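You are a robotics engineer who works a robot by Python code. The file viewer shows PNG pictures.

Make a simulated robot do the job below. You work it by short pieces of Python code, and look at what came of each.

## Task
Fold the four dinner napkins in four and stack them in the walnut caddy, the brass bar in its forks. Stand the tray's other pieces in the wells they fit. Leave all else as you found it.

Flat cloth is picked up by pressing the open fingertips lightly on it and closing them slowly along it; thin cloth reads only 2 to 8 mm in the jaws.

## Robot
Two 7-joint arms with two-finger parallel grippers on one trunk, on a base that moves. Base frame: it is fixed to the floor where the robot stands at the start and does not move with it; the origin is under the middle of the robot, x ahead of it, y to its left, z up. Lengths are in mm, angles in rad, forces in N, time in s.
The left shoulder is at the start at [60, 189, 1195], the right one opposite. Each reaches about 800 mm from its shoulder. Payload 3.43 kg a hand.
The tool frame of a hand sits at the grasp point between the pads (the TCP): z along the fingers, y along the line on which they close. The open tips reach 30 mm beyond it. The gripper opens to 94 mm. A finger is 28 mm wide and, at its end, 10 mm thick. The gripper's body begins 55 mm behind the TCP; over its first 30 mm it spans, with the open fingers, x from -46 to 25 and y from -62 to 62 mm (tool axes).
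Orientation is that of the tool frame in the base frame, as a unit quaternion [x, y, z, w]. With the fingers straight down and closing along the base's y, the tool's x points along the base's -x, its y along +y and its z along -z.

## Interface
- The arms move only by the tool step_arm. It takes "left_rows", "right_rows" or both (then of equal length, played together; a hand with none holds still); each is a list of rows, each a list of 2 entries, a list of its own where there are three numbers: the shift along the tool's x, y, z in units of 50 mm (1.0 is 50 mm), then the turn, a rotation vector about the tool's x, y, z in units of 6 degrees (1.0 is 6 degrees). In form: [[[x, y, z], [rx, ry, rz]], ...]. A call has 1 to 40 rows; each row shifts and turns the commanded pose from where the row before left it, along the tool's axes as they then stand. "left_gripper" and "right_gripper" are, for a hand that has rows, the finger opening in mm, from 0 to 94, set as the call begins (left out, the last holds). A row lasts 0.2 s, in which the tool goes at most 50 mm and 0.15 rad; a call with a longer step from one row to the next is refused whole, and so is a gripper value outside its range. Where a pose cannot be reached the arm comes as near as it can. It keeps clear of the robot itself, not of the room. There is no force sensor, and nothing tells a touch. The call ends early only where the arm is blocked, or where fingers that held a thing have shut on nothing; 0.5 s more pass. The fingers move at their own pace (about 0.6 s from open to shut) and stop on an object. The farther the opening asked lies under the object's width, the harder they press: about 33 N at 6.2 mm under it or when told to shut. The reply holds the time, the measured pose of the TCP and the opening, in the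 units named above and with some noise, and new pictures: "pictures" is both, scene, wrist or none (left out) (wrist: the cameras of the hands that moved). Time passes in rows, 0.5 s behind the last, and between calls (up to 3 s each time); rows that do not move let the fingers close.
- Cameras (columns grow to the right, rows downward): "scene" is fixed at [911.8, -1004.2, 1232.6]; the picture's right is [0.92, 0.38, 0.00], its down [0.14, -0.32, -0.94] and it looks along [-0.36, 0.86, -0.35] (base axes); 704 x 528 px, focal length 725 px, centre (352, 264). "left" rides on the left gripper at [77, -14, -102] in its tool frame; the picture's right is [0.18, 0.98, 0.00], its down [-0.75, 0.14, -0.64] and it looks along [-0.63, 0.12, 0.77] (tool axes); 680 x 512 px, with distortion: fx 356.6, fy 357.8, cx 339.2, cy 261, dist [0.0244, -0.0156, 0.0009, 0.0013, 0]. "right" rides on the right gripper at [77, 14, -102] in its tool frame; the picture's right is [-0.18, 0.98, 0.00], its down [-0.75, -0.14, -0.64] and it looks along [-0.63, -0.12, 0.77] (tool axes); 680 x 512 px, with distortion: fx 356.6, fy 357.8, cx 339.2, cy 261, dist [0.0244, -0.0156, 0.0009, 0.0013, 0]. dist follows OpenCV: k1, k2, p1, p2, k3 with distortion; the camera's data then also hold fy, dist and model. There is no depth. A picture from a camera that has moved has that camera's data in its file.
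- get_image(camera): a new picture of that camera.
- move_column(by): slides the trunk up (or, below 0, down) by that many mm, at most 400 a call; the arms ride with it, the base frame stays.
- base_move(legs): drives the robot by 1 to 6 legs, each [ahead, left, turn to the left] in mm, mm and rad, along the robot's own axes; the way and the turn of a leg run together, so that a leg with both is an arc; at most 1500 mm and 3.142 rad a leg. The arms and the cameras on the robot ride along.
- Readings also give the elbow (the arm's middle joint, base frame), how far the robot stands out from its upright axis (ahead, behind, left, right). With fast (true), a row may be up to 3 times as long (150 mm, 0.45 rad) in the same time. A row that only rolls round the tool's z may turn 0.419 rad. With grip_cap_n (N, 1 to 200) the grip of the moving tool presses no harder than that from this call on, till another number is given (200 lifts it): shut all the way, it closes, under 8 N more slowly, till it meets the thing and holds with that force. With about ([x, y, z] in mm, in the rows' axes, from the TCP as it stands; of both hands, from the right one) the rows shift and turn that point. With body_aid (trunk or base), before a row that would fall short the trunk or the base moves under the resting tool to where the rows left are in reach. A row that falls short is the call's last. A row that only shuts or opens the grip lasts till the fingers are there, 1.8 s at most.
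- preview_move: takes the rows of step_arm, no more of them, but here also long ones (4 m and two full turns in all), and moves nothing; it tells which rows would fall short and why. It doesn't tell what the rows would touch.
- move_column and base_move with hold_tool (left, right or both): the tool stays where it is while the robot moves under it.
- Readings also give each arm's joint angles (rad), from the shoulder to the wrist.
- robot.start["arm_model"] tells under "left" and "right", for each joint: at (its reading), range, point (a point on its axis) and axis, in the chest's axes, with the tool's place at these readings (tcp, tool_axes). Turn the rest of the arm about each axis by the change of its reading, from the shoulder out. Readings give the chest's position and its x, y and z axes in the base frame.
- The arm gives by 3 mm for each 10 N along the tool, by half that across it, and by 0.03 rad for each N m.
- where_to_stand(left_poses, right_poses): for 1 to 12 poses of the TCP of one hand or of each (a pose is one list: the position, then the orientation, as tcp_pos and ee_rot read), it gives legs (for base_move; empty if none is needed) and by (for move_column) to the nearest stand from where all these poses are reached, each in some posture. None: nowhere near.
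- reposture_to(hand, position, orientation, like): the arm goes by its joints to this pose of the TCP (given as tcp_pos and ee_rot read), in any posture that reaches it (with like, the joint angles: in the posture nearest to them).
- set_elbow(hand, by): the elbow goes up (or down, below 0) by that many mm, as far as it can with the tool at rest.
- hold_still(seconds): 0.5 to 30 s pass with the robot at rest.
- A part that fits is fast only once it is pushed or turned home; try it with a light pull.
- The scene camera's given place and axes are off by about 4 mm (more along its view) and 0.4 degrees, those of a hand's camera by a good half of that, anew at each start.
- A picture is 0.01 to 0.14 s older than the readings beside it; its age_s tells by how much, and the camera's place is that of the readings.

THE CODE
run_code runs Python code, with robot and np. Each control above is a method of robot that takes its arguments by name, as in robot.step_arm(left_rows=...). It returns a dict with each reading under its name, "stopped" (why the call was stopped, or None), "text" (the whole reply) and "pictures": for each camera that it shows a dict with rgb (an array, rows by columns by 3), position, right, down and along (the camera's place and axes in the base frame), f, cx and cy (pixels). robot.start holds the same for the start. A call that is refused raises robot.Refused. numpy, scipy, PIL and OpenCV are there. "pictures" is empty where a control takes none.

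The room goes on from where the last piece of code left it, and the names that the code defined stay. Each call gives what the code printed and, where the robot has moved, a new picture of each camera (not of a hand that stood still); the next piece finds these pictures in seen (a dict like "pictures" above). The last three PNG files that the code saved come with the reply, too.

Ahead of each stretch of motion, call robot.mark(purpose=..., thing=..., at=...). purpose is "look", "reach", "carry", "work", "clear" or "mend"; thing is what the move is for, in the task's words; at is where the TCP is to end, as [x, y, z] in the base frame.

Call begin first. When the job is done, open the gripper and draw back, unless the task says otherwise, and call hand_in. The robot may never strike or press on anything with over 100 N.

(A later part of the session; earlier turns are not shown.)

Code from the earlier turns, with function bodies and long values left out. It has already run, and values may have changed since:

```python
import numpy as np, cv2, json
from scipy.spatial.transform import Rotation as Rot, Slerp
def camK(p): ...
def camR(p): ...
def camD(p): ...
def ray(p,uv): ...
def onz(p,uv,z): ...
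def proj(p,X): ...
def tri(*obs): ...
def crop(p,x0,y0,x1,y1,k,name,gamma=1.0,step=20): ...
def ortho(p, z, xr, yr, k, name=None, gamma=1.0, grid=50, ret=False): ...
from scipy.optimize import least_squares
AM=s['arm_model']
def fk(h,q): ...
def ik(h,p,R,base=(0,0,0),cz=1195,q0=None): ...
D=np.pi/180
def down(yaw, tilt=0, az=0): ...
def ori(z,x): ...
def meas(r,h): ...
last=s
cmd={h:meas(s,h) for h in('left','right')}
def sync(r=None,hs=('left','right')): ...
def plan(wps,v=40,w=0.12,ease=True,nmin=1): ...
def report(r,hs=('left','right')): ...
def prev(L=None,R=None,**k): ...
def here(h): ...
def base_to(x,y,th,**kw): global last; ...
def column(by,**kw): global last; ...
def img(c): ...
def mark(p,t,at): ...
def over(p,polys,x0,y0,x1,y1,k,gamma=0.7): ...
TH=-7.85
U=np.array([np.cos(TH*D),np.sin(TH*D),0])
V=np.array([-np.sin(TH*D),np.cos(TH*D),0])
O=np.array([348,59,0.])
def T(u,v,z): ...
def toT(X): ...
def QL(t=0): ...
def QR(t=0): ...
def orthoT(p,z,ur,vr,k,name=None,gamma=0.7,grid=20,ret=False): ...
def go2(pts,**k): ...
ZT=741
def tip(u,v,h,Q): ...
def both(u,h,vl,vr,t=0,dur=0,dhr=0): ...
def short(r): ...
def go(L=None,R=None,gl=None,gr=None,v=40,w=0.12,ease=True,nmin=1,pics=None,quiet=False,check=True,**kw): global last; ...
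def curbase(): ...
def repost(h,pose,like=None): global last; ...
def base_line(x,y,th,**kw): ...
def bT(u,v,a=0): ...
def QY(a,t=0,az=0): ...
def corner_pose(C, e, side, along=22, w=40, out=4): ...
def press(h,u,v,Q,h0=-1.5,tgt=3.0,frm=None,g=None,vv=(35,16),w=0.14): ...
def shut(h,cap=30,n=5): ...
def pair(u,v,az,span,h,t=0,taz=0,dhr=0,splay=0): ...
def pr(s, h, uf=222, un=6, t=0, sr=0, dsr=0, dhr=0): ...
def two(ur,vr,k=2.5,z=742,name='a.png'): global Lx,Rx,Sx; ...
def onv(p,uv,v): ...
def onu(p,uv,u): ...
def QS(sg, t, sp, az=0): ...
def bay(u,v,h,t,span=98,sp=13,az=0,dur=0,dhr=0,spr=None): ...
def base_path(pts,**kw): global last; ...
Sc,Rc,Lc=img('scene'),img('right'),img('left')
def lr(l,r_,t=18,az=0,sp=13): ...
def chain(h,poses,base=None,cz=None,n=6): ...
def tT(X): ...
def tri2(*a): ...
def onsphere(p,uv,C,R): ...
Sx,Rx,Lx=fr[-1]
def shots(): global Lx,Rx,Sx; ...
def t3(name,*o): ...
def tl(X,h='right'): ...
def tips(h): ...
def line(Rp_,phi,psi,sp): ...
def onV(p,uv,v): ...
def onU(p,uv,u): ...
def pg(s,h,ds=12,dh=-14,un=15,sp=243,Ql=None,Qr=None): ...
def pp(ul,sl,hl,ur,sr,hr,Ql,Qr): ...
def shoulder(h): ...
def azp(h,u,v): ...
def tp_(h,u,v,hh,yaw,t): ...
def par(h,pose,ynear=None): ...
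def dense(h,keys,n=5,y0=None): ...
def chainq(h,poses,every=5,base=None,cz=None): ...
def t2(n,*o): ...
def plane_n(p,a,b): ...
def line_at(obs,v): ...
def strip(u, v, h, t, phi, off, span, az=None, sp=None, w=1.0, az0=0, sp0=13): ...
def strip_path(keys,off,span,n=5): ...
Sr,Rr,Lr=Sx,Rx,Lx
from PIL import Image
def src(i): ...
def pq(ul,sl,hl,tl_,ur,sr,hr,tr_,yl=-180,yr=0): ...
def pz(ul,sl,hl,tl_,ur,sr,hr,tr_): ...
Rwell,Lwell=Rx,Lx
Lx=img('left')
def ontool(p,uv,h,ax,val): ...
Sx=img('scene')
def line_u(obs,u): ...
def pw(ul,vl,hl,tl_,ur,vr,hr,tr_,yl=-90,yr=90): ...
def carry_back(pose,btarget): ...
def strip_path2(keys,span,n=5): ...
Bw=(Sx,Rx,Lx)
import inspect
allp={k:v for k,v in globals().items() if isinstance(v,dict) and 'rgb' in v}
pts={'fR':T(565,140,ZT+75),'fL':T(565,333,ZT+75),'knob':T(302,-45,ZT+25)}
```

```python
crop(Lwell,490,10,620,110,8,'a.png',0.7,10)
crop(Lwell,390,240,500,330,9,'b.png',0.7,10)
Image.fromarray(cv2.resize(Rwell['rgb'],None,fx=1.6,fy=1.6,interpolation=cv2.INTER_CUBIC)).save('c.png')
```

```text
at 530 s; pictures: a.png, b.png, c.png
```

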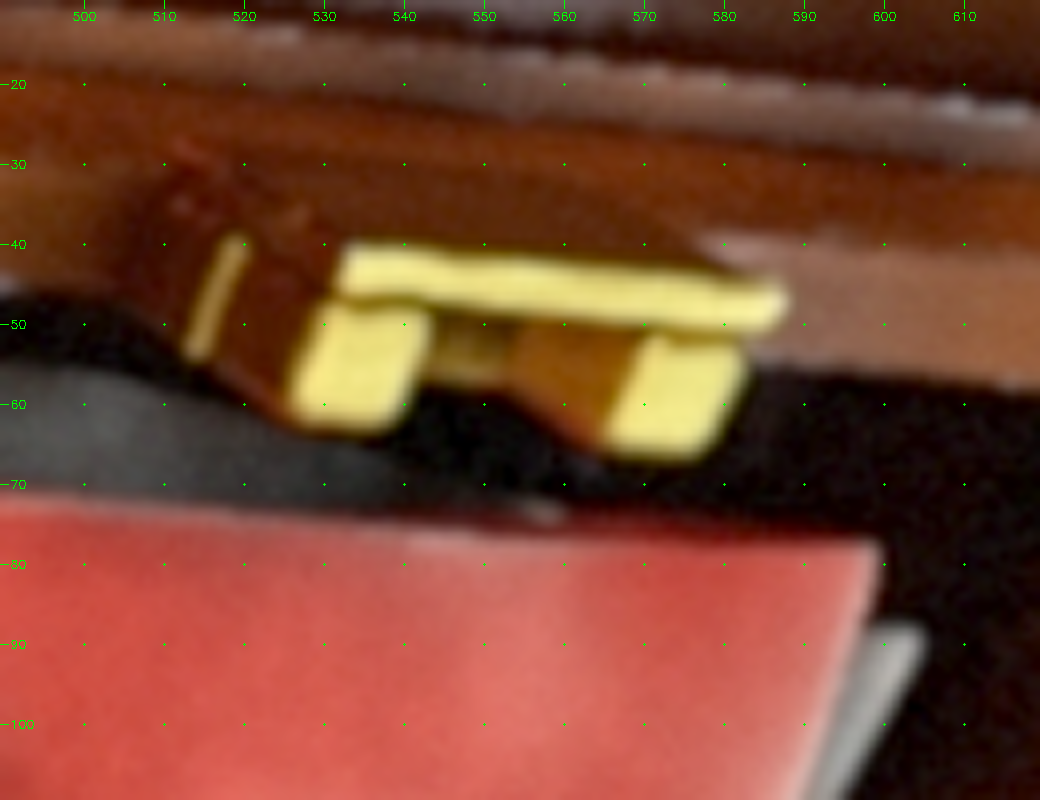

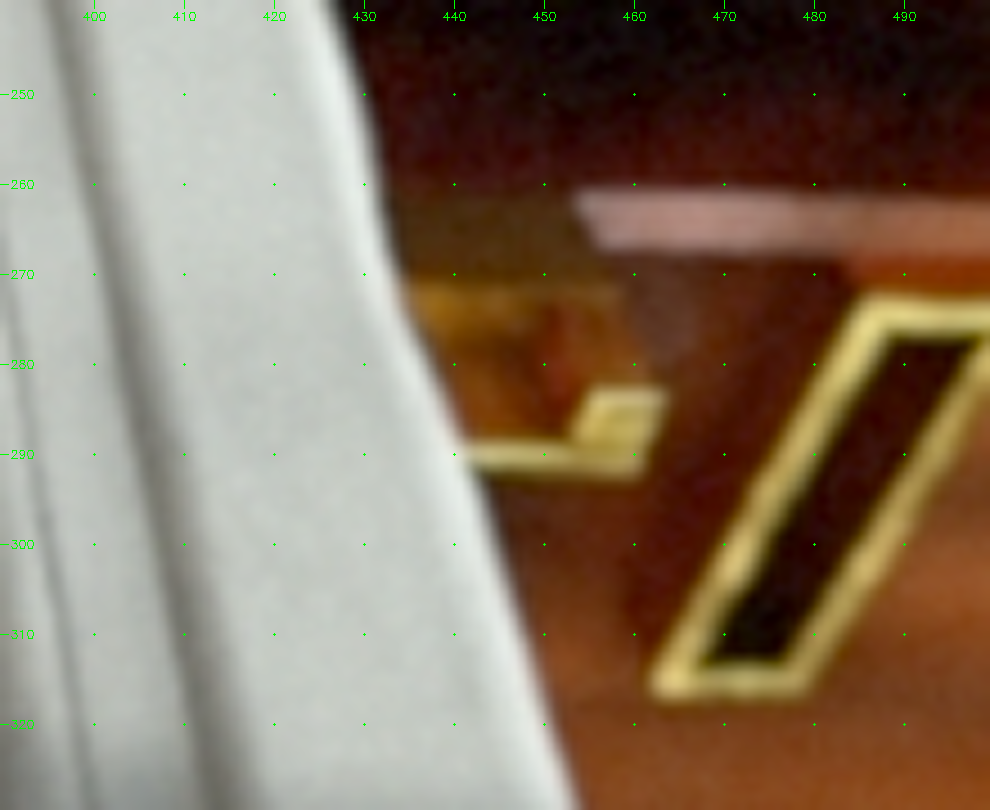

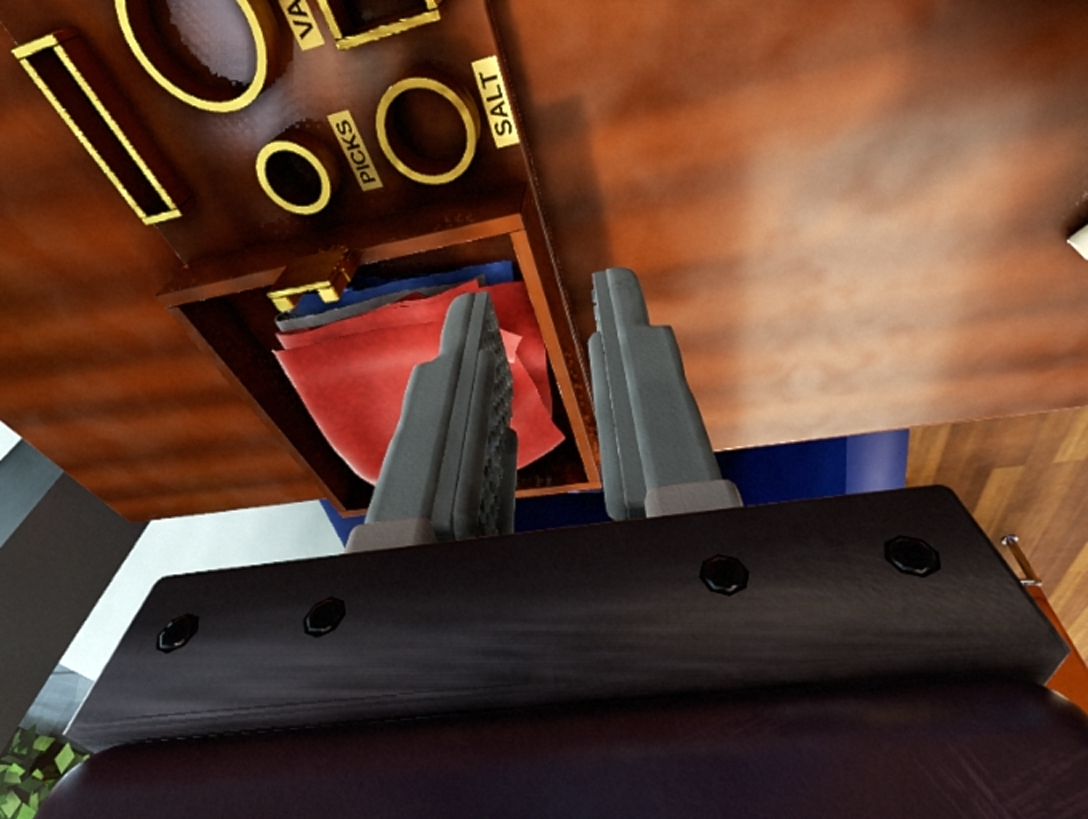

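```python
def brass(p):
    im=p['rgb'].astype(float); return im[...,1]  # green channel separates brass from walnut
def ring_pts(p,c,hr,r0,r1,n=72,angs=None):
    # find inner and outer edges of a bright ring in the image along table-plane radial lines
    g=cv2.GaussianBlur(brass(p),(0,0),0.5); out=[]
    from scipy.ndimage import map_coordinates
    for a in (np.linspace(0,2*np.pi,n,endpoint=False) if angs is None else angs):
        rs=np.arange(r0,r1,0.1); P=np.array([T(c[0]+r*np.cos(a),c[1]+r*np.sin(a),ZT+hr) for r in rs]); uv=proj(p,P)
        if uv.min()<2 or uv[:,0].max()>g.shape[1]-3 or uv[:,1].max()>g.shape[0]-3: continue
        s=map_coordinates(g,[uv[:,1],uv[:,0]],order=1); k=s.argmax()
        if s[k]<130: continue
        lo=np.percentile(s,20); th=(s[k]+lo)/2; i=k
        while i>0 and s[i]>th: i-=1
        j=k
        while j<len(s)-1 and s[j]>th: j+=1
        if i==0 or j==len(s)-1: continue
        out.append((uv[i],uv[j]))
    return out
def fitring(obs,c,hr,fixh=False):
    def f(x):
        r=[]
        for p,pp in obs:
            for a,b in pp:
                for q,R_ in((a,x[2]),(b,x[3])):
                    X=toT(onz(p,q,ZT+(hr if fixh else x[4]))); r.append(np.hypot(X[0]-x[0],X[1]-x[1])-R_)
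        return np.array(r)
    s=least_squares(f,[c[0],c[1],15,18,hr],loss='soft_l1',f_scale=0.3); return s.x.round(2),round(float(np.std(s.fun)),2),len(s.fun)
orthoT(Bw[1],ZT+25,(450,700),(-10,170),5,'a.png',0.7,10)
orthoT(Rwell,ZT+25,(450,700),(-10,170),5,'b.png',0.7,10)
orthoT(Lwell,ZT+25,(450,700),(-10,170),5,'c.png',0.7,10)
```

```text
at 530 s; pictures: a.png, b.png, c.png
```

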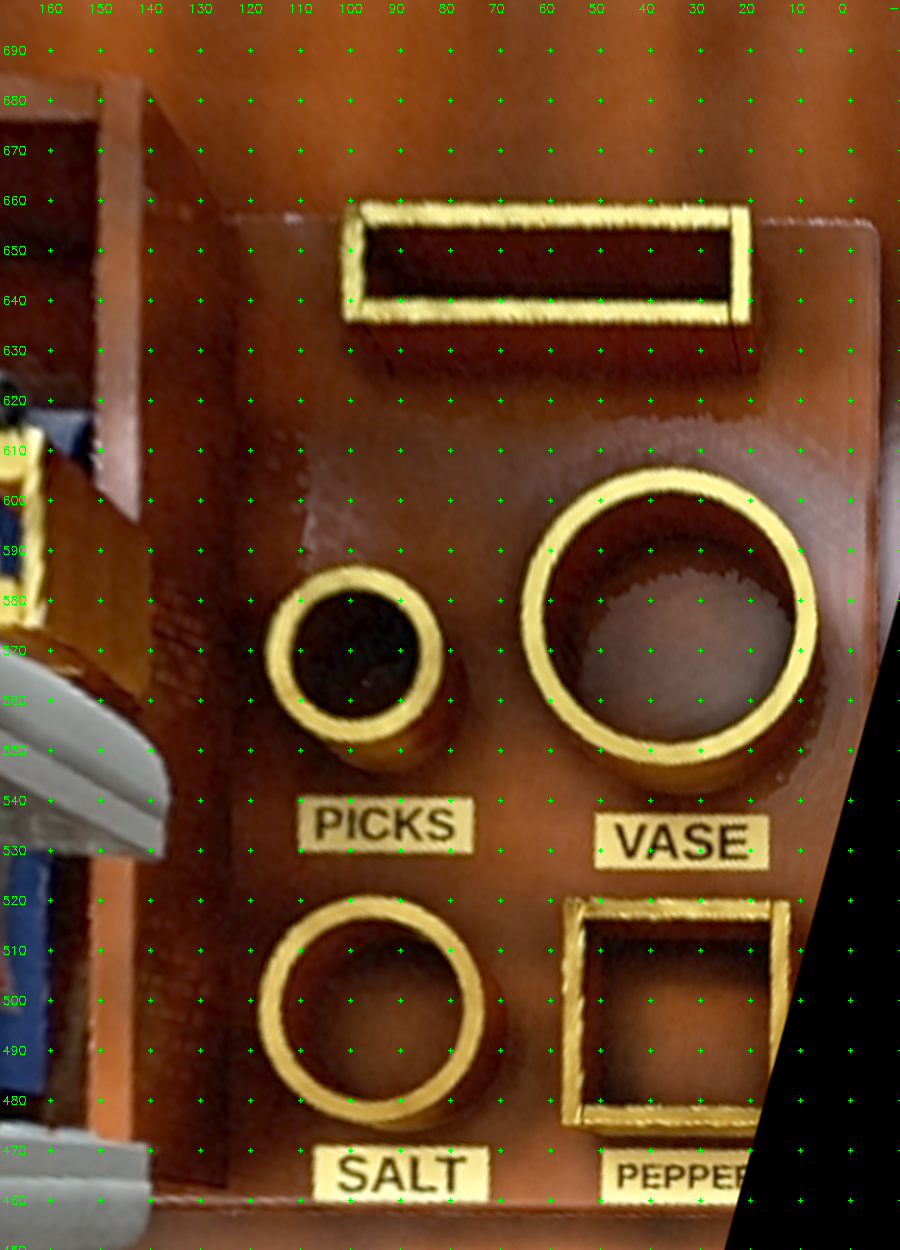

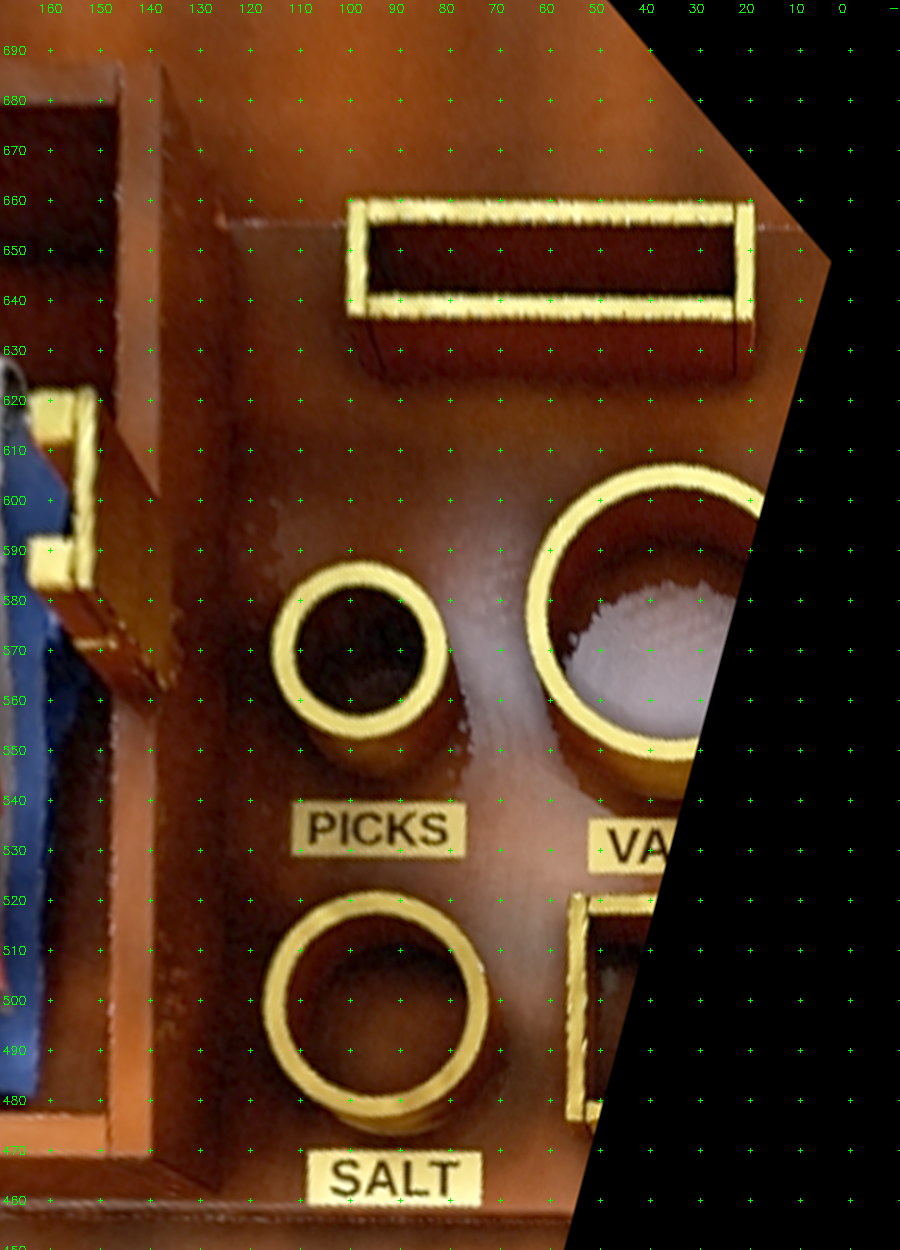

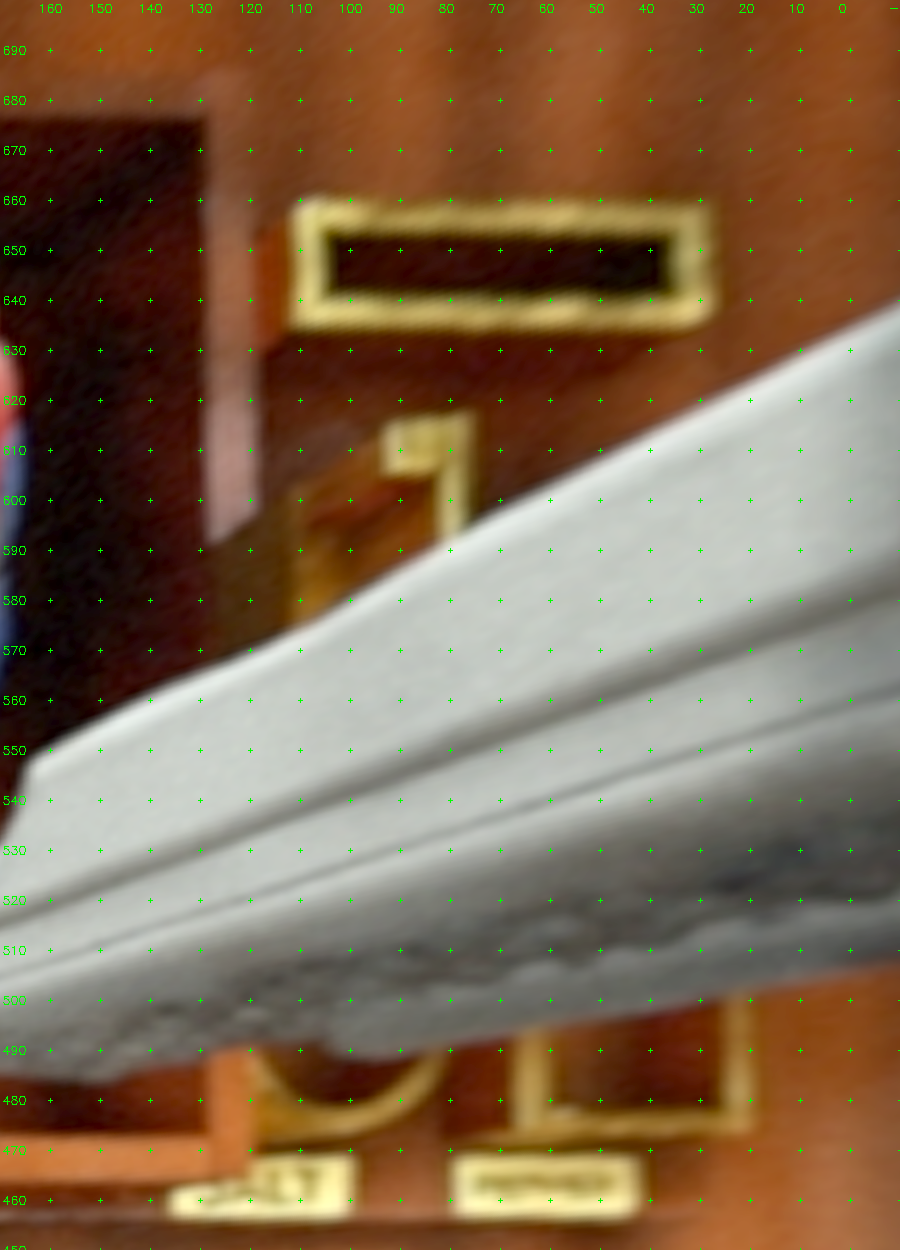

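```python
print(AM['right']['range']); print(last['right_joint angles'],last['left_joint angles'], last['chest position'])
print({k:v for k,v in last.items() if k not in('pictures','text')})
for dz in (-450,-400,-350,-300,-250,-200,-150,-100):
    s=''
    for r in range(150,700,25):
        e,q=ik('right',[58+r,-189,1195+dz],down(0),q0=[0,0.3,0,-1.5,0,0.5,0] if False else last['right_joint angles'][:6]+[last['right_joint angles'][6]-1.5])
        s+=' %d'%r if e<1 else ''
    print(dz,s)
```

```text
[[-2.25147, 2.25147], [-0.31416, 2.70526], [-0.45379, 1.65806], [0.03491, 2.56563], [-2.86234, 2.86234], [-2.00713, 0.95993], [-3.00197, 3.00197]]
[-0.396, 0.59, 0.297, 1.702, 0.049, 0.45, -0.997] [0.044, 0.293, 0.805, 1.428, 0.162, 0.564, -1.979] [369.0, 83.3, 1152.4]
{'stopped': None, 'clock': 530.1, 'left_tcp_pos': [828.8, 272.6, 940.9], 'left_ee_rot': [0.782, 0.621, -0.002, 0.052], 'left_grip_width': 24.4, 'left_joint angles': [0.044, 0.293, 0.805, 1.428, 0.162, 0.564, -1.979], 'left_elbow': [629.1, 280.9, 1346.9], 'right_tcp_pos': [820.0, 63.1, 941.0], 'right_ee_rot': [-0.624, 0.78, -0.004, 0.051], 'right_grip_width': 24.1, 'right_joint angles': [-0.396, 0.59, 0.297, 1.702, 0.049, 0.45, -0.997], 'right_elbow': [642.9, -15.8, 1358.1], "left joints allow a turn about the tool's z of": [1.047, -4.887], "right joints allow a turn about the tool's z of": [4.014, -1.92], 'trunk travel left (down, up)': [-723.0, 267.0], 'robot x, y, heading': [367.3, 83.4, -0.003], 'stands out': [510.0, 240.0, 300.0, 270.0], 'chest position': [369.0, 83.3, 1152.4], 'chest axes': [[1.0, 0.0015, -0.0018], [-0.0015, 1.0, -0.0005], [0.0018, 0.0005, 1.0]]}
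-450  150 175 200 225 250 275 300 325 350 375 400 425 450 475 500 525
-400  150 175 200 225 250 275 300 325 350 375 400 425 450 475 500 525 550
-350  150 175 200 225 250 275 300 325 350 375 400 425 450 475 500 525 550
-300  150 175 200 225 250 275 300 325 350 375 400 425 450 475 500 525 550
-250  150 175 200 225 250 275 300 325 350 375 400 425 450 475 500 525
-200  150 175 200 225 250 275 300 325 350 375 400 425 450 475 500 525
-150  175 200 225 250 275 300 325 350 375 400 425 450 475 500
-100  175 200 225 250 275 300 325 350 375 400 425 450
at 530 s; pictures: none, as the robot has not moved
```

```python
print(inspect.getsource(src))
import re
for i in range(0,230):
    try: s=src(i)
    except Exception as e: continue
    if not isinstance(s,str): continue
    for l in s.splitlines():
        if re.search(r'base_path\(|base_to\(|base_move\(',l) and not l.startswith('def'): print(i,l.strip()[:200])
crop(Sx,120,380,480,528,3,'a.png',0.6,20)
```

```text
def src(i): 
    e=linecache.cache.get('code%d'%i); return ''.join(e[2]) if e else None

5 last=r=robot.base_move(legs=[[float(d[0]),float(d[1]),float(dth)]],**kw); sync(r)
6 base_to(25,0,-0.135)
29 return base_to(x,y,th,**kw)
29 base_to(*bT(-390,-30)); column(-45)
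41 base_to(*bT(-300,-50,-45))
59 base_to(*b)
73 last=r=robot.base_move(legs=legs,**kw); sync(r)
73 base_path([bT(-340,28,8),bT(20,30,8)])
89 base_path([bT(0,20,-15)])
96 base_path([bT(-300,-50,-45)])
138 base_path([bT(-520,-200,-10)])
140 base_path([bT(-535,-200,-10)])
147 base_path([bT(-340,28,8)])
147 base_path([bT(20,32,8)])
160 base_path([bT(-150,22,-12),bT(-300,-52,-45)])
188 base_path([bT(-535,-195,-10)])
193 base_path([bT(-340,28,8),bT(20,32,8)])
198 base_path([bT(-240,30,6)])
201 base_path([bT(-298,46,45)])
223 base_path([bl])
at 530 s; pictures: a.png
```

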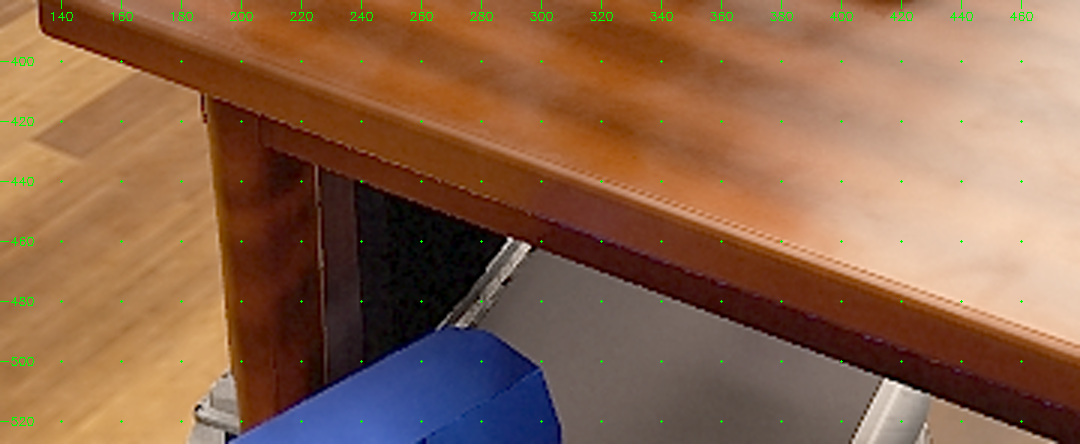

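```python
def rows_from(h,poses):
    p,Q=cmd[h]; rr=[]
    for p2,Q2 in poses:
        rr.append([(Q.inv().apply(np.array(p2)-p)/50).tolist(),((Q.inv()*Q2).as_rotvec()/(6*D)).tolist()]); p,Q=np.array(p2),Q2
    return rr
def rel(x,y,z,yaw):
    bx,by,bt=last['robot x, y, heading']; d=Rot.from_euler('z',bt).apply([x,y,0])
    return (np.array([bx+d[0],by+d[1],z]),down(yaw+bt/D))
def pv(L=None,R=None):
    a={}
    if L: a['left_rows']=rows_from('left',L)
    if R: a['right_rows']=rows_from('right',R)
    return robot.preview_move(**a)
r=pv(L=[rel(400,150,900,-60),rel(400,0,850,-60),rel(150,0,850,-60)],R=[rel(400,-400,940,0),rel(300,-450,940,0),rel(300,-450,940,0)])
print(r['text'])
```

```text
left hand would fall short: row 3 (row 3: the arm would meet the robot's body; short by 88.0 mm and 0.0 rad; the last pose is in reach with the trunk moved by -250.0 mm; with body_aid the robot looks for a place from which the rows are in reach)
at 530 s; pictures: scene
```

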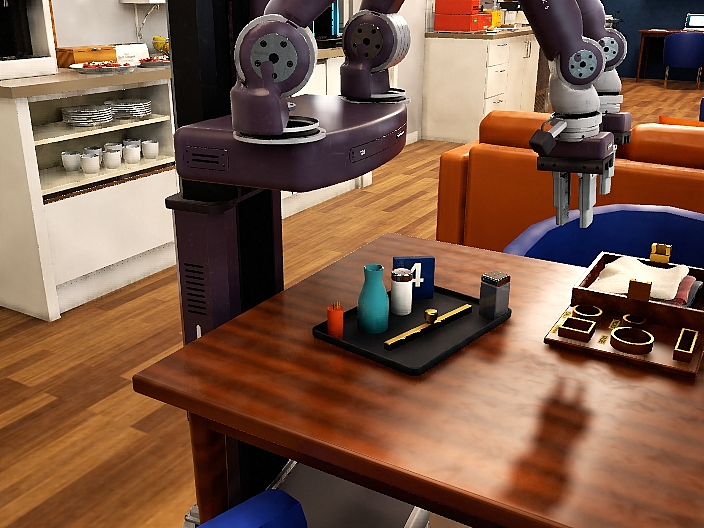

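```python
def minx(h,y,z,yaw):
    if h=='left':
        r=pv(L=[rel(420,150,900,yaw),rel(400,y,z,yaw),rel(100,y,z,yaw)],R=[rel(400,-400,940,0),rel(200,-550,940,0),rel(200,-550,940,0)])
    else:
        r=pv(R=[rel(420,-150,900,yaw),rel(400,y,z,yaw),rel(100,y,z,yaw)],L=[rel(400,400,940,0),rel(200,550,940,0),rel(200,550,940,0)])
    t=r['text']; m=re.search(r'row (\d): (.*?); short by ([\d.]+) mm',t)
    if not m: return 'ok'
    return '%s:%d%s'%(m.group(1),100+float(m.group(3)),m.group(2)[-4:])
for z in (720,810,900):
    for yaw in (0,-90,90,-160):
        print('z',z,'yaw',yaw,[ (y,minx('left',y,z,yaw)) for y in (-150,-50,50,130)])
print(robot.get_image(camera='scene')['clock'] if 'clock' in robot.get_image(camera='scene') else '')
```

```text
z 720 yaw 0 [(-150, '3:211body'), (-50, '3:198body'), (50, '3:188body'), (130, '3:179body')]
z 720 yaw -90 [(-150, '3:211body'), (-50, '3:196body'), (50, '3:189body'), (130, '3:179body')]
z 720 yaw 90 [(-150, '1:142der)'), (-50, '1:142der)'), (50, '1:142der)'), (130, '1:142der)')]
z 720 yaw -160 [(-150, '3:213body'), (-50, '3:200body'), (50, '3:189body'), (130, '3:180body')]
z 810 yaw 0 [(-150, '3:204body'), (-50, '3:199body'), (50, '3:198body'), (130, '3:195body')]
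z 810 yaw -90 [(-150, '3:204body'), (-50, '3:199body'), (50, '3:198body'), (130, '3:195body')]
z 810 yaw 90 [(-150, '1:142der)'), (-50, '1:142der)'), (50, '1:142der)'), (130, '1:142der)')]
z 810 yaw -160 [(-150, '3:205body'), (-50, '3:200body'), (50, '3:197body'), (130, '3:195body')]
z 900 yaw 0 [(-150, '3:270body'), (-50, '3:268body'), (50, '3:266body'), (130, '3:264body')]
z 900 yaw -90 [(-150, '3:214body'), (-50, '3:213body'), (50, '3:210body'), (130, '3:209body')]
z 900 yaw 90 [(-150, '1:142der)'), (-50, '1:142der)'), (50, '1:142der)'), (130, '1:142der)')]
z 900 yaw -160 [(-150, '3:214body'), (-50, '3:213body'), (50, '3:211body'), (130, '3:209body')]
at 530 s; pictures: scene
```

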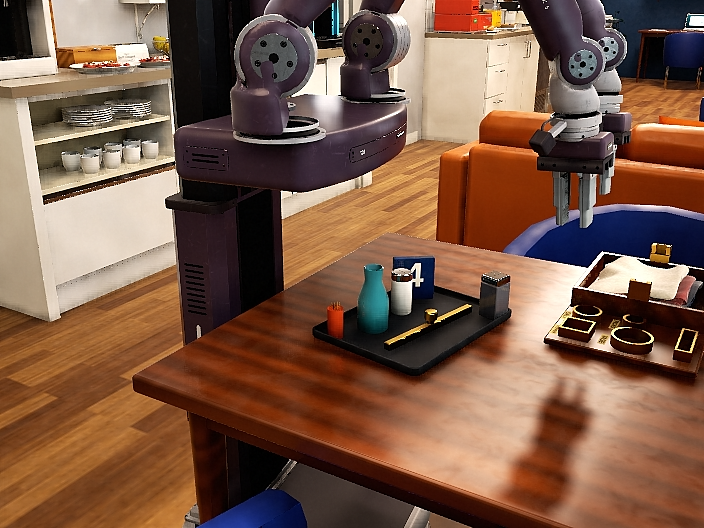

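```python
def row_(ims,name): 
    H=max(i.shape[0] for i in ims); Image.fromarray(np.hstack([np.pad(i,((0,H-i.shape[0]),(0,6),(0,0))) for i in ims])).save(name)
hh=75
row_([orthoT(p,ZT+hh,(535,595),(115,165),6,None,0.7,10,True) for p in (Bw[1],Rwell,Lwell,Bw[2])],'a.png')
row_([orthoT(p,ZT+hh,(535,595),(305,355),6,None,0.7,10,True) for p in (Lwell,Lr,Bw[2],Rc)],'b.png')
for n,uv in {'Rfork top L':(629.5,280),'Rfork top R':(651,282.5),'Rfork base L':(627.5,297),'Rfork base R':(648,300)}.items(): print(n,tT(onV(Sx,uv,136)))
for n,uv in {'Lfork top L':(652,242.5),'Lfork top R':(671.5,244.5),'pocket bottom':(660,254),'base':(658,261)}.items(): print(n,tT(onV(Sx,uv,338)),tT(onV(Sx,uv,325)))
```

```text
Rfork top L [546.1 136.   74.7]
Rfork top R [577.1 136.   76.9]
Rfork base L [546.7 136.   46.3]
Rfork base R [576.7 136.   47.8]
Lfork top L [545.6 338.   76.1] [547.1 325.   80.2]
Lfork top R [577.5 338.   77.9] [578.7 325.   82. ]
pocket bottom [561.5 338.   57.4] [562.9 325.   61.7]
base [560.  338.   43.9] [561.5 325.   48.3]
at 530 s; pictures: a.png, b.png
```

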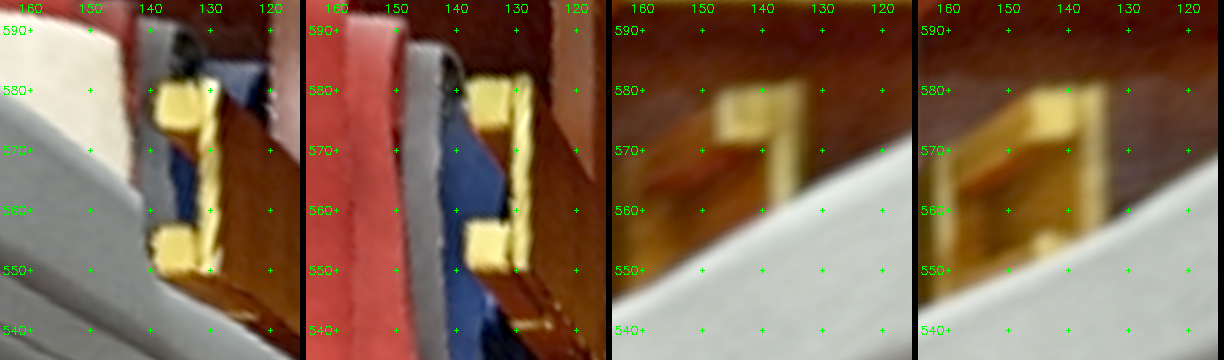

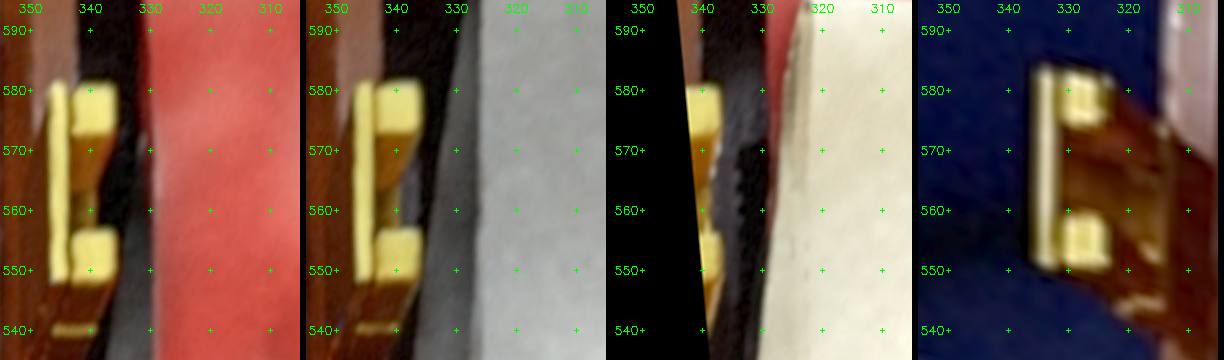

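```python
B=bT(-3,20,-14)
q0=last['left_joint angles']
for n,(u,v,h,yaw) in dict(knob=(302,-45,19,-15),knobup=(302,-45,120,-15),forks=(565,240,80,0),forksup=(565,240,125,0),card=(225,55,50,-140),cardup=(225,55,140,-140),slot=(647,68,57,-90),slotup=(647,68,90,-90),slotup2=(620,68,120,-90),pep=(365,45,48,-100),salt=(232,-10,50,-100),picks=(186,-140,35,-123),picksup=(186,-140,150,-123),pw=(569,106,42,-90),vase=(222,-85,88,-100),vw=(577,43,95,-90),vwup=(577,43,170,-90)).items():
    p,Q=tip(u,v,h,QY(yaw))
    d=Rot.from_euler('z',-B[2]).apply(p-[B[0],B[1],0])
    print(n,d.round(),[ik('left',p,Q,base=B,cz=cz,q0=q0) for cz in (1152,)])
```

```text
knob [312.  11. 790.] [(0.0, [-0.61, 0.52, 1.04, 1.44, 0.01, 0.14, 0.59])]
knobup [312.  11. 891.] [(0.0, [-0.61, 0.19, 0.97, 1.65, 0.0, 0.33, 0.59])]
forks [498. 351. 851.] [(0.0, [0.35, 0.8, 0.64, 1.04, -0.0, 0.66, -0.11])]
forksup [498. 351. 896.] [(0.0, [0.35, 0.69, 0.64, 1.09, -0.0, 0.73, -0.11])]
card [213.  89. 821.] [(0.0, [-0.57, 0.14, 1.28, 1.85, -0.01, -0.13, -1.62])]
cardup [213.  89. 911.] [(0.0, [-0.57, -0.15, 1.05, 2.14, 0.01, 0.1, -1.63])]
slot [619. 204. 828.] [(1.5, [0.03, 1.53, -0.21, 0.89, -0.0, 0.93, -1.35])]
slotup [619. 204. 861.] [(2.9, [0.03, 1.43, -0.21, 0.98, -0.0, 0.93, -1.35])]
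slotup2 [593. 197. 891.] [(0.0, [0.02, 1.02, 0.37, 0.82, -0.0, 0.93, -1.34])]
pep [351. 113. 819.] [(0.0, [-0.25, 0.39, 1.07, 1.52, 0.0, 0.18, -1.25])]
salt [235.  28. 821.] [(0.0, [-0.74, 0.35, 1.03, 1.8, -0.02, -0.04, -0.74])]
picks [ 222. -110.  806.] [(0.0, [-1.07, 0.53, 0.99, 1.38, 0.01, 0.25, -0.84])]
picksup [ 222. -110.  921.] [(0.0, [-1.07, 0.2, 0.89, 1.59, 0.0, 0.47, -0.84])]
pw [534. 222. 813.] [(0.0, [0.07, 0.95, 0.6, 0.96, -0.0, 0.64, -1.39])]
vase [244. -47. 859.] [(0.0, [-0.91, 0.26, 1.03, 1.62, 0.01, 0.24, -0.6])]
vw [557. 163. 866.] [(0.0, [-0.05, 0.9, 0.53, 0.94, -0.0, 0.78, -1.27])]
vwup [557. 163. 941.] [(0.0, [-0.05, 0.73, 0.52, 1.0, -0.0, 0.89, -1.27])]
at 530 s; pictures: none, as the robot has not moved
```

```python
mark('reach','brass bar',tip(302,-45,19,QY(-15))[0])
base_path([bT(-2,20,-14)])
shots(); Tn=(Sx,Rx,Lx)
print(tips('left'),tips('right'),last['chest position'])
Image.fromarray(cv2.resize(Rx['rgb'],None,fx=1.6,fy=1.6,interpolation=cv2.INTER_CUBIC)).save('r.png')
Image.fromarray(cv2.resize(Lx['rgb'],None,fx=1.6,fy=1.6,interpolation=cv2.INTER_CUBIC)).save('l.png')
```

```text
base [-5.9 18.7] -14.1 None L [492.2  91.5 941.1] R [ 432.3 -109.9  941.1]
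[493.3  88.8 170.2] [ 435.1 -108.9  170.3] [350.4, 78.3, 1152.8]
at 532 s; pictures: scene, right, left, r.png, l.png
```

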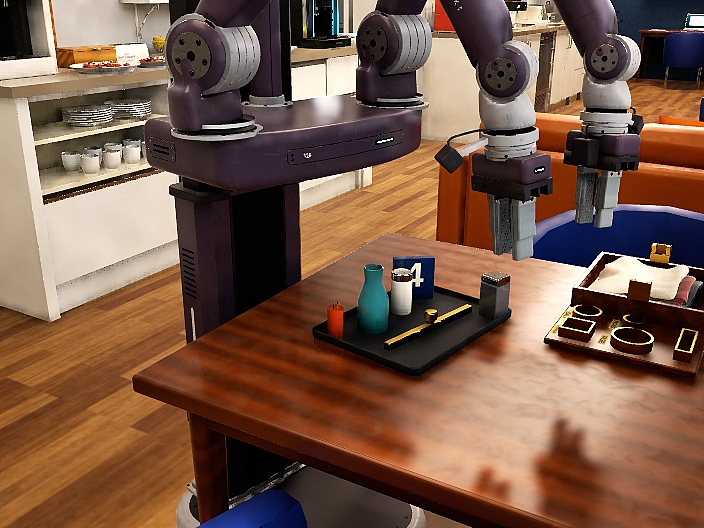

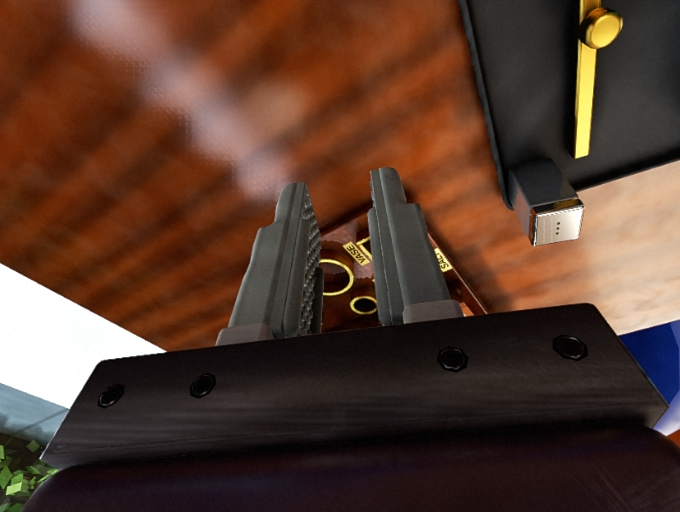

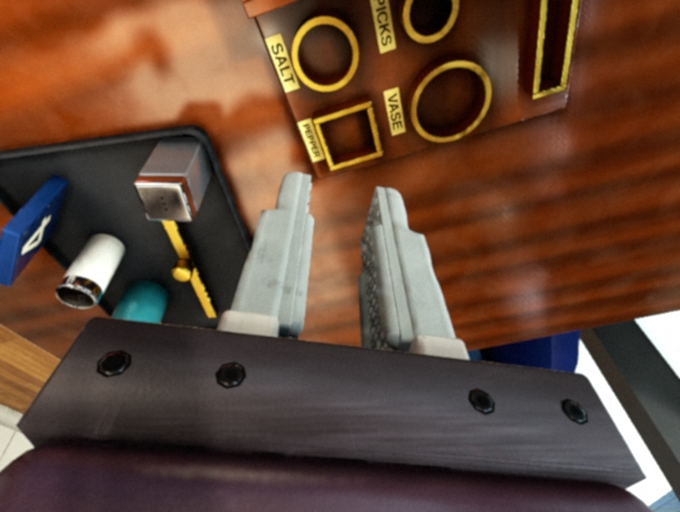

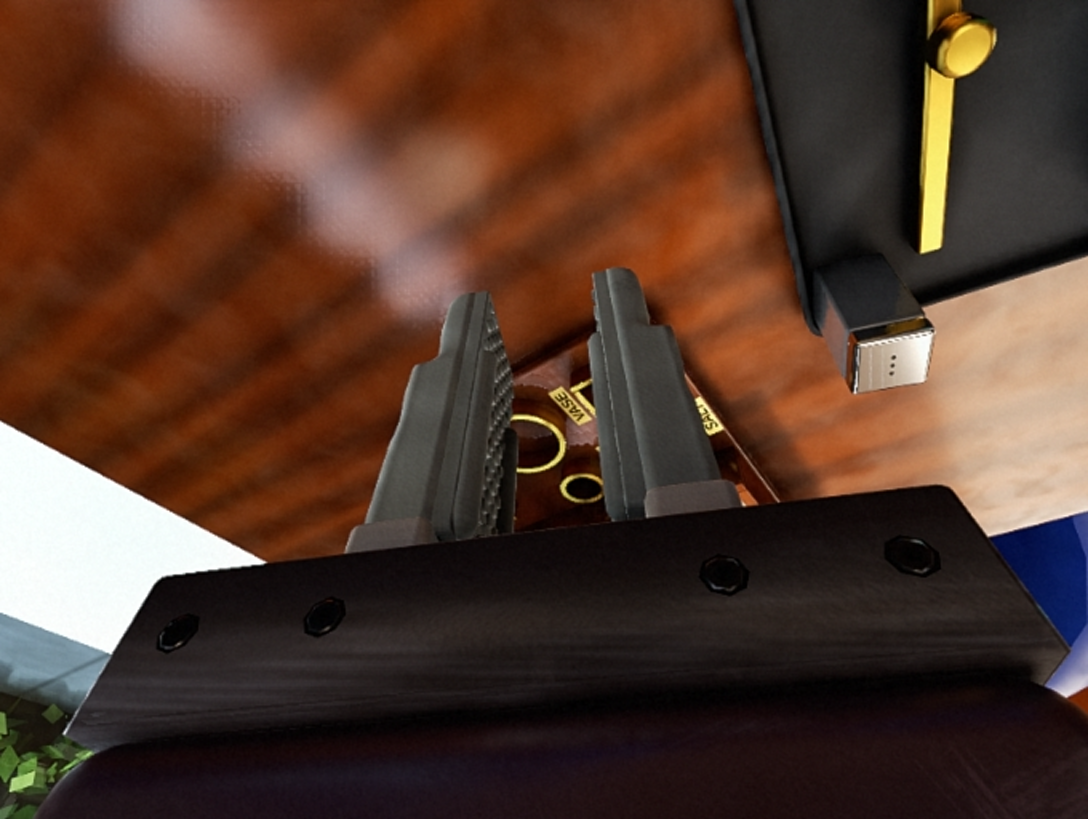

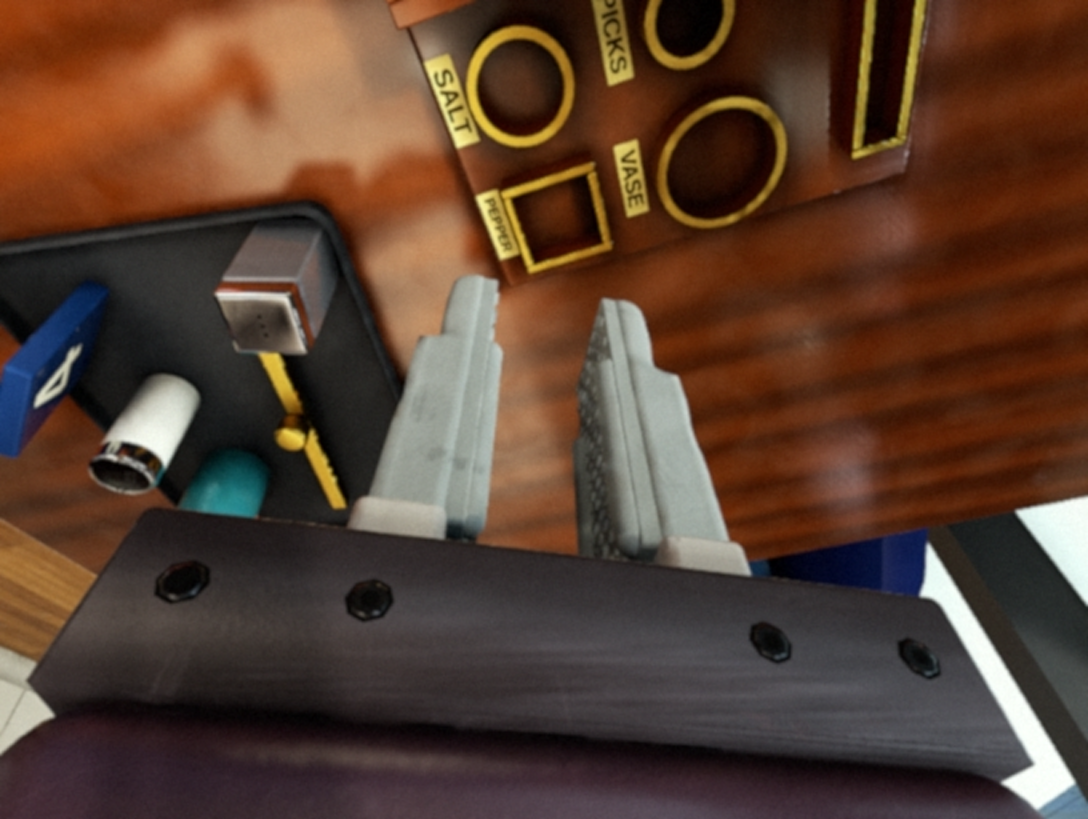

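```python
crop(Rx,490,0,640,260,4,'a.png',0.8,10)
crop(Lx,0,120,260,335,4,'b.png',0.8,10)
orthoT(Lx,ZT+25,(450,700),(-10,170),4,'c.png',0.7,10)
t2('knob',(Rx,(604,28.5)),(Lx,(180.5,274)))
t2('knob',(Rx,(604,28.5)),(Sx,(431,310.5)))
t2('knob',(Lx,(180.5,274)),(Sx,(431,310.5)))
```

```text
knob [290.2 -43.   27.3] [1.4, 1.4]
knob [295.9 -48.7  38. ] [1.1, 1.1]
knob [292.9 -38.6  32.9] [0.2, 0.2]
at 532 s; pictures: a.png, b.png, c.png
```

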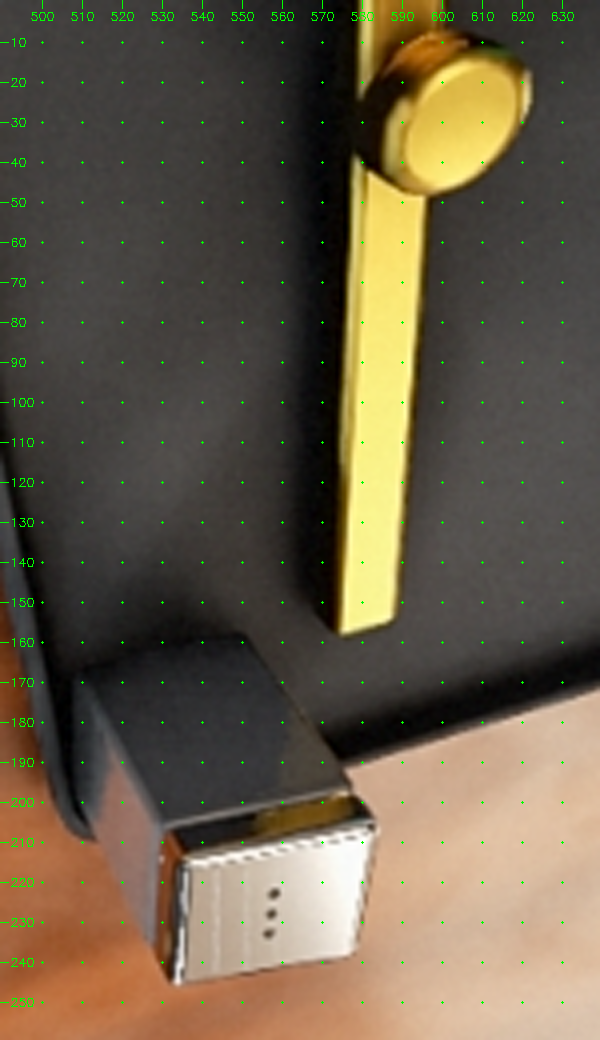

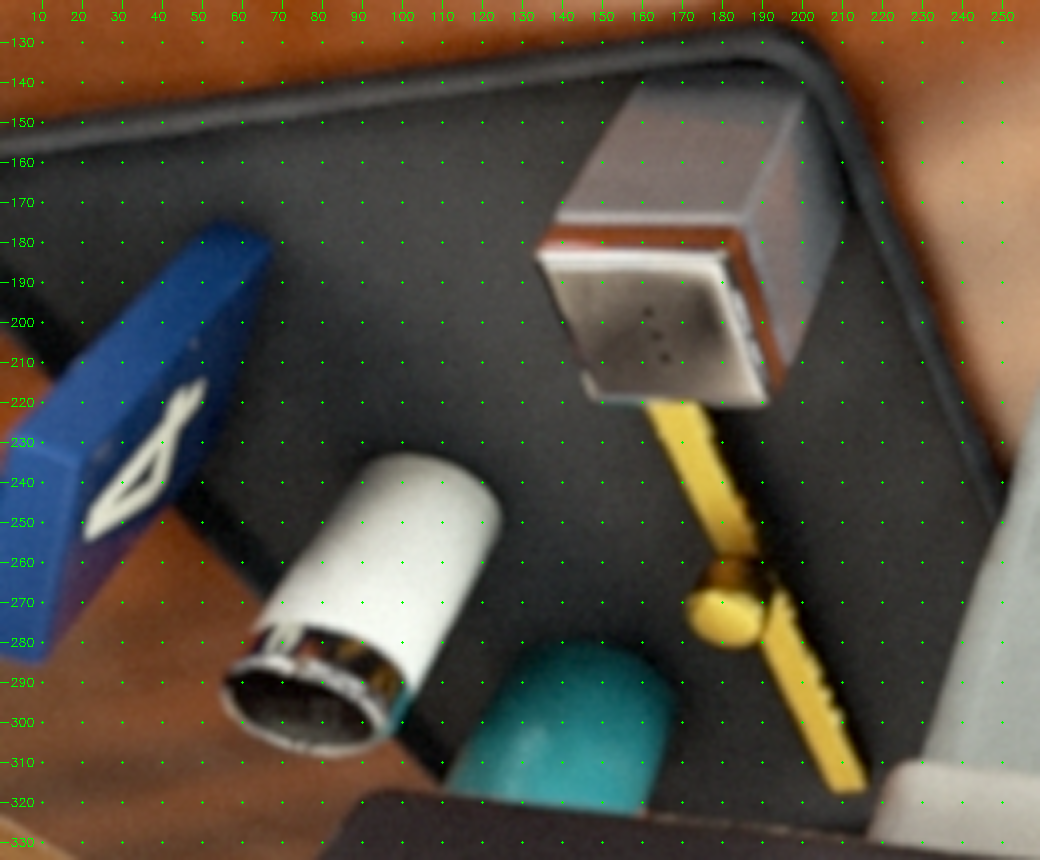

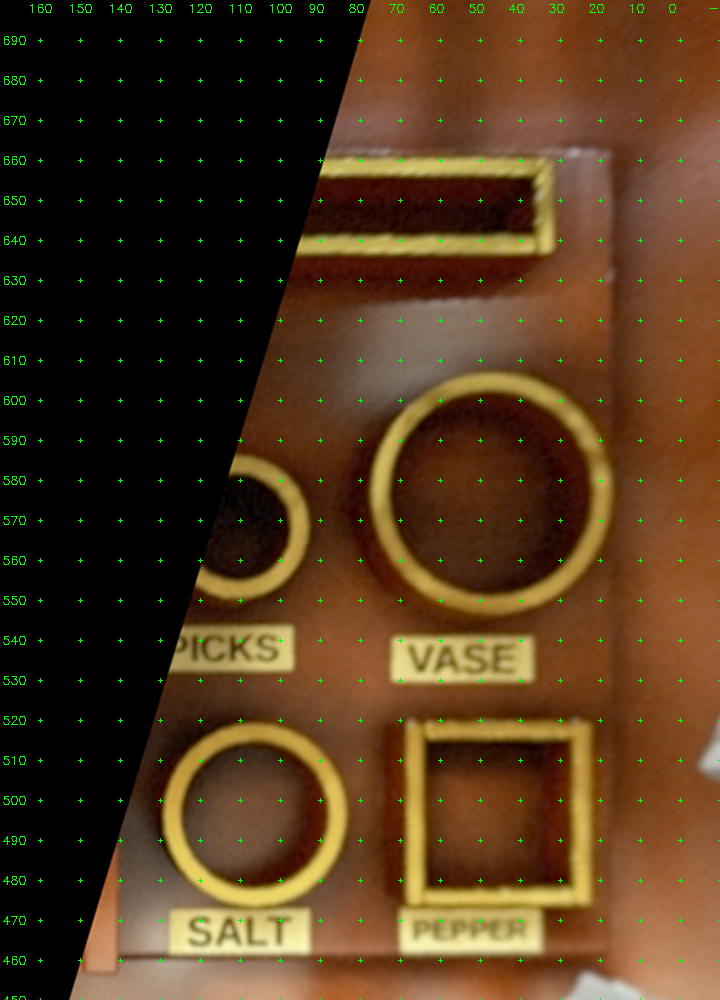

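```python
a=tT(onz(Rx,(581.3,156),ZT+15)); b=tT(onz(Rx,(588.8,50),ZT+15)); print(a,b,np.degrees(np.arctan2(a[1]-b[1],a[0]-b[0])))
a=tT(onz(Lx,(167.5,221),ZT+15)); b=tT(onz(Lx,(212,317),ZT+15)); print(a,b,np.degrees(np.arctan2(a[1]-b[1],a[0]-b[0])))
print(tT(onz(Rx,(604,28.5),ZT+33)),tT(onz(Lx,(180.5,274),ZT+33)))
yb=-14
mark('reach','brass bar',tip(294,-42,19,QY(yb))[0])
go(L=[tip(390,25,155,QY(-62,2)),tip(294,-42,85,QY(yb))],R=[tip(345,-265,185,QY(50,2)),tip(205,-410,190,QY(35))],gl=42,v=38)
shots(); K1=(Sx,Rx,Lx)
Image.fromarray(cv2.resize(Lx['rgb'],None,fx=1.6,fy=1.6,interpolation=cv2.INTER_CUBIC)).save('l.png')
```

```text
[320.1  49.3  15. ] [298.  -29.9  15. ] 74.40874991339516
[308.4  14.   15. ] [ 270.3 -133.    15. ] 75.46960298160433
[293.3 -46.5  33. ] [293.2 -38.4  33. ]
left pos [633.5 -23.3 856.2] err [-0.  -0.5  0.2] aerr 0.007 grip 42.2 q [-0.63, 0.276, 1.005, 1.637, -0.014, 0.223, 0.649]
right pos [ 494.2 -375.6  961.3] err [-0.9 -0.4  0.3] aerr 0.002 grip 24.1 q [0.627, 0.269, 0.422, 2.079, -0.005, 0.372, -1.478]
at 536 s; pictures: scene, right, left, l.png
```

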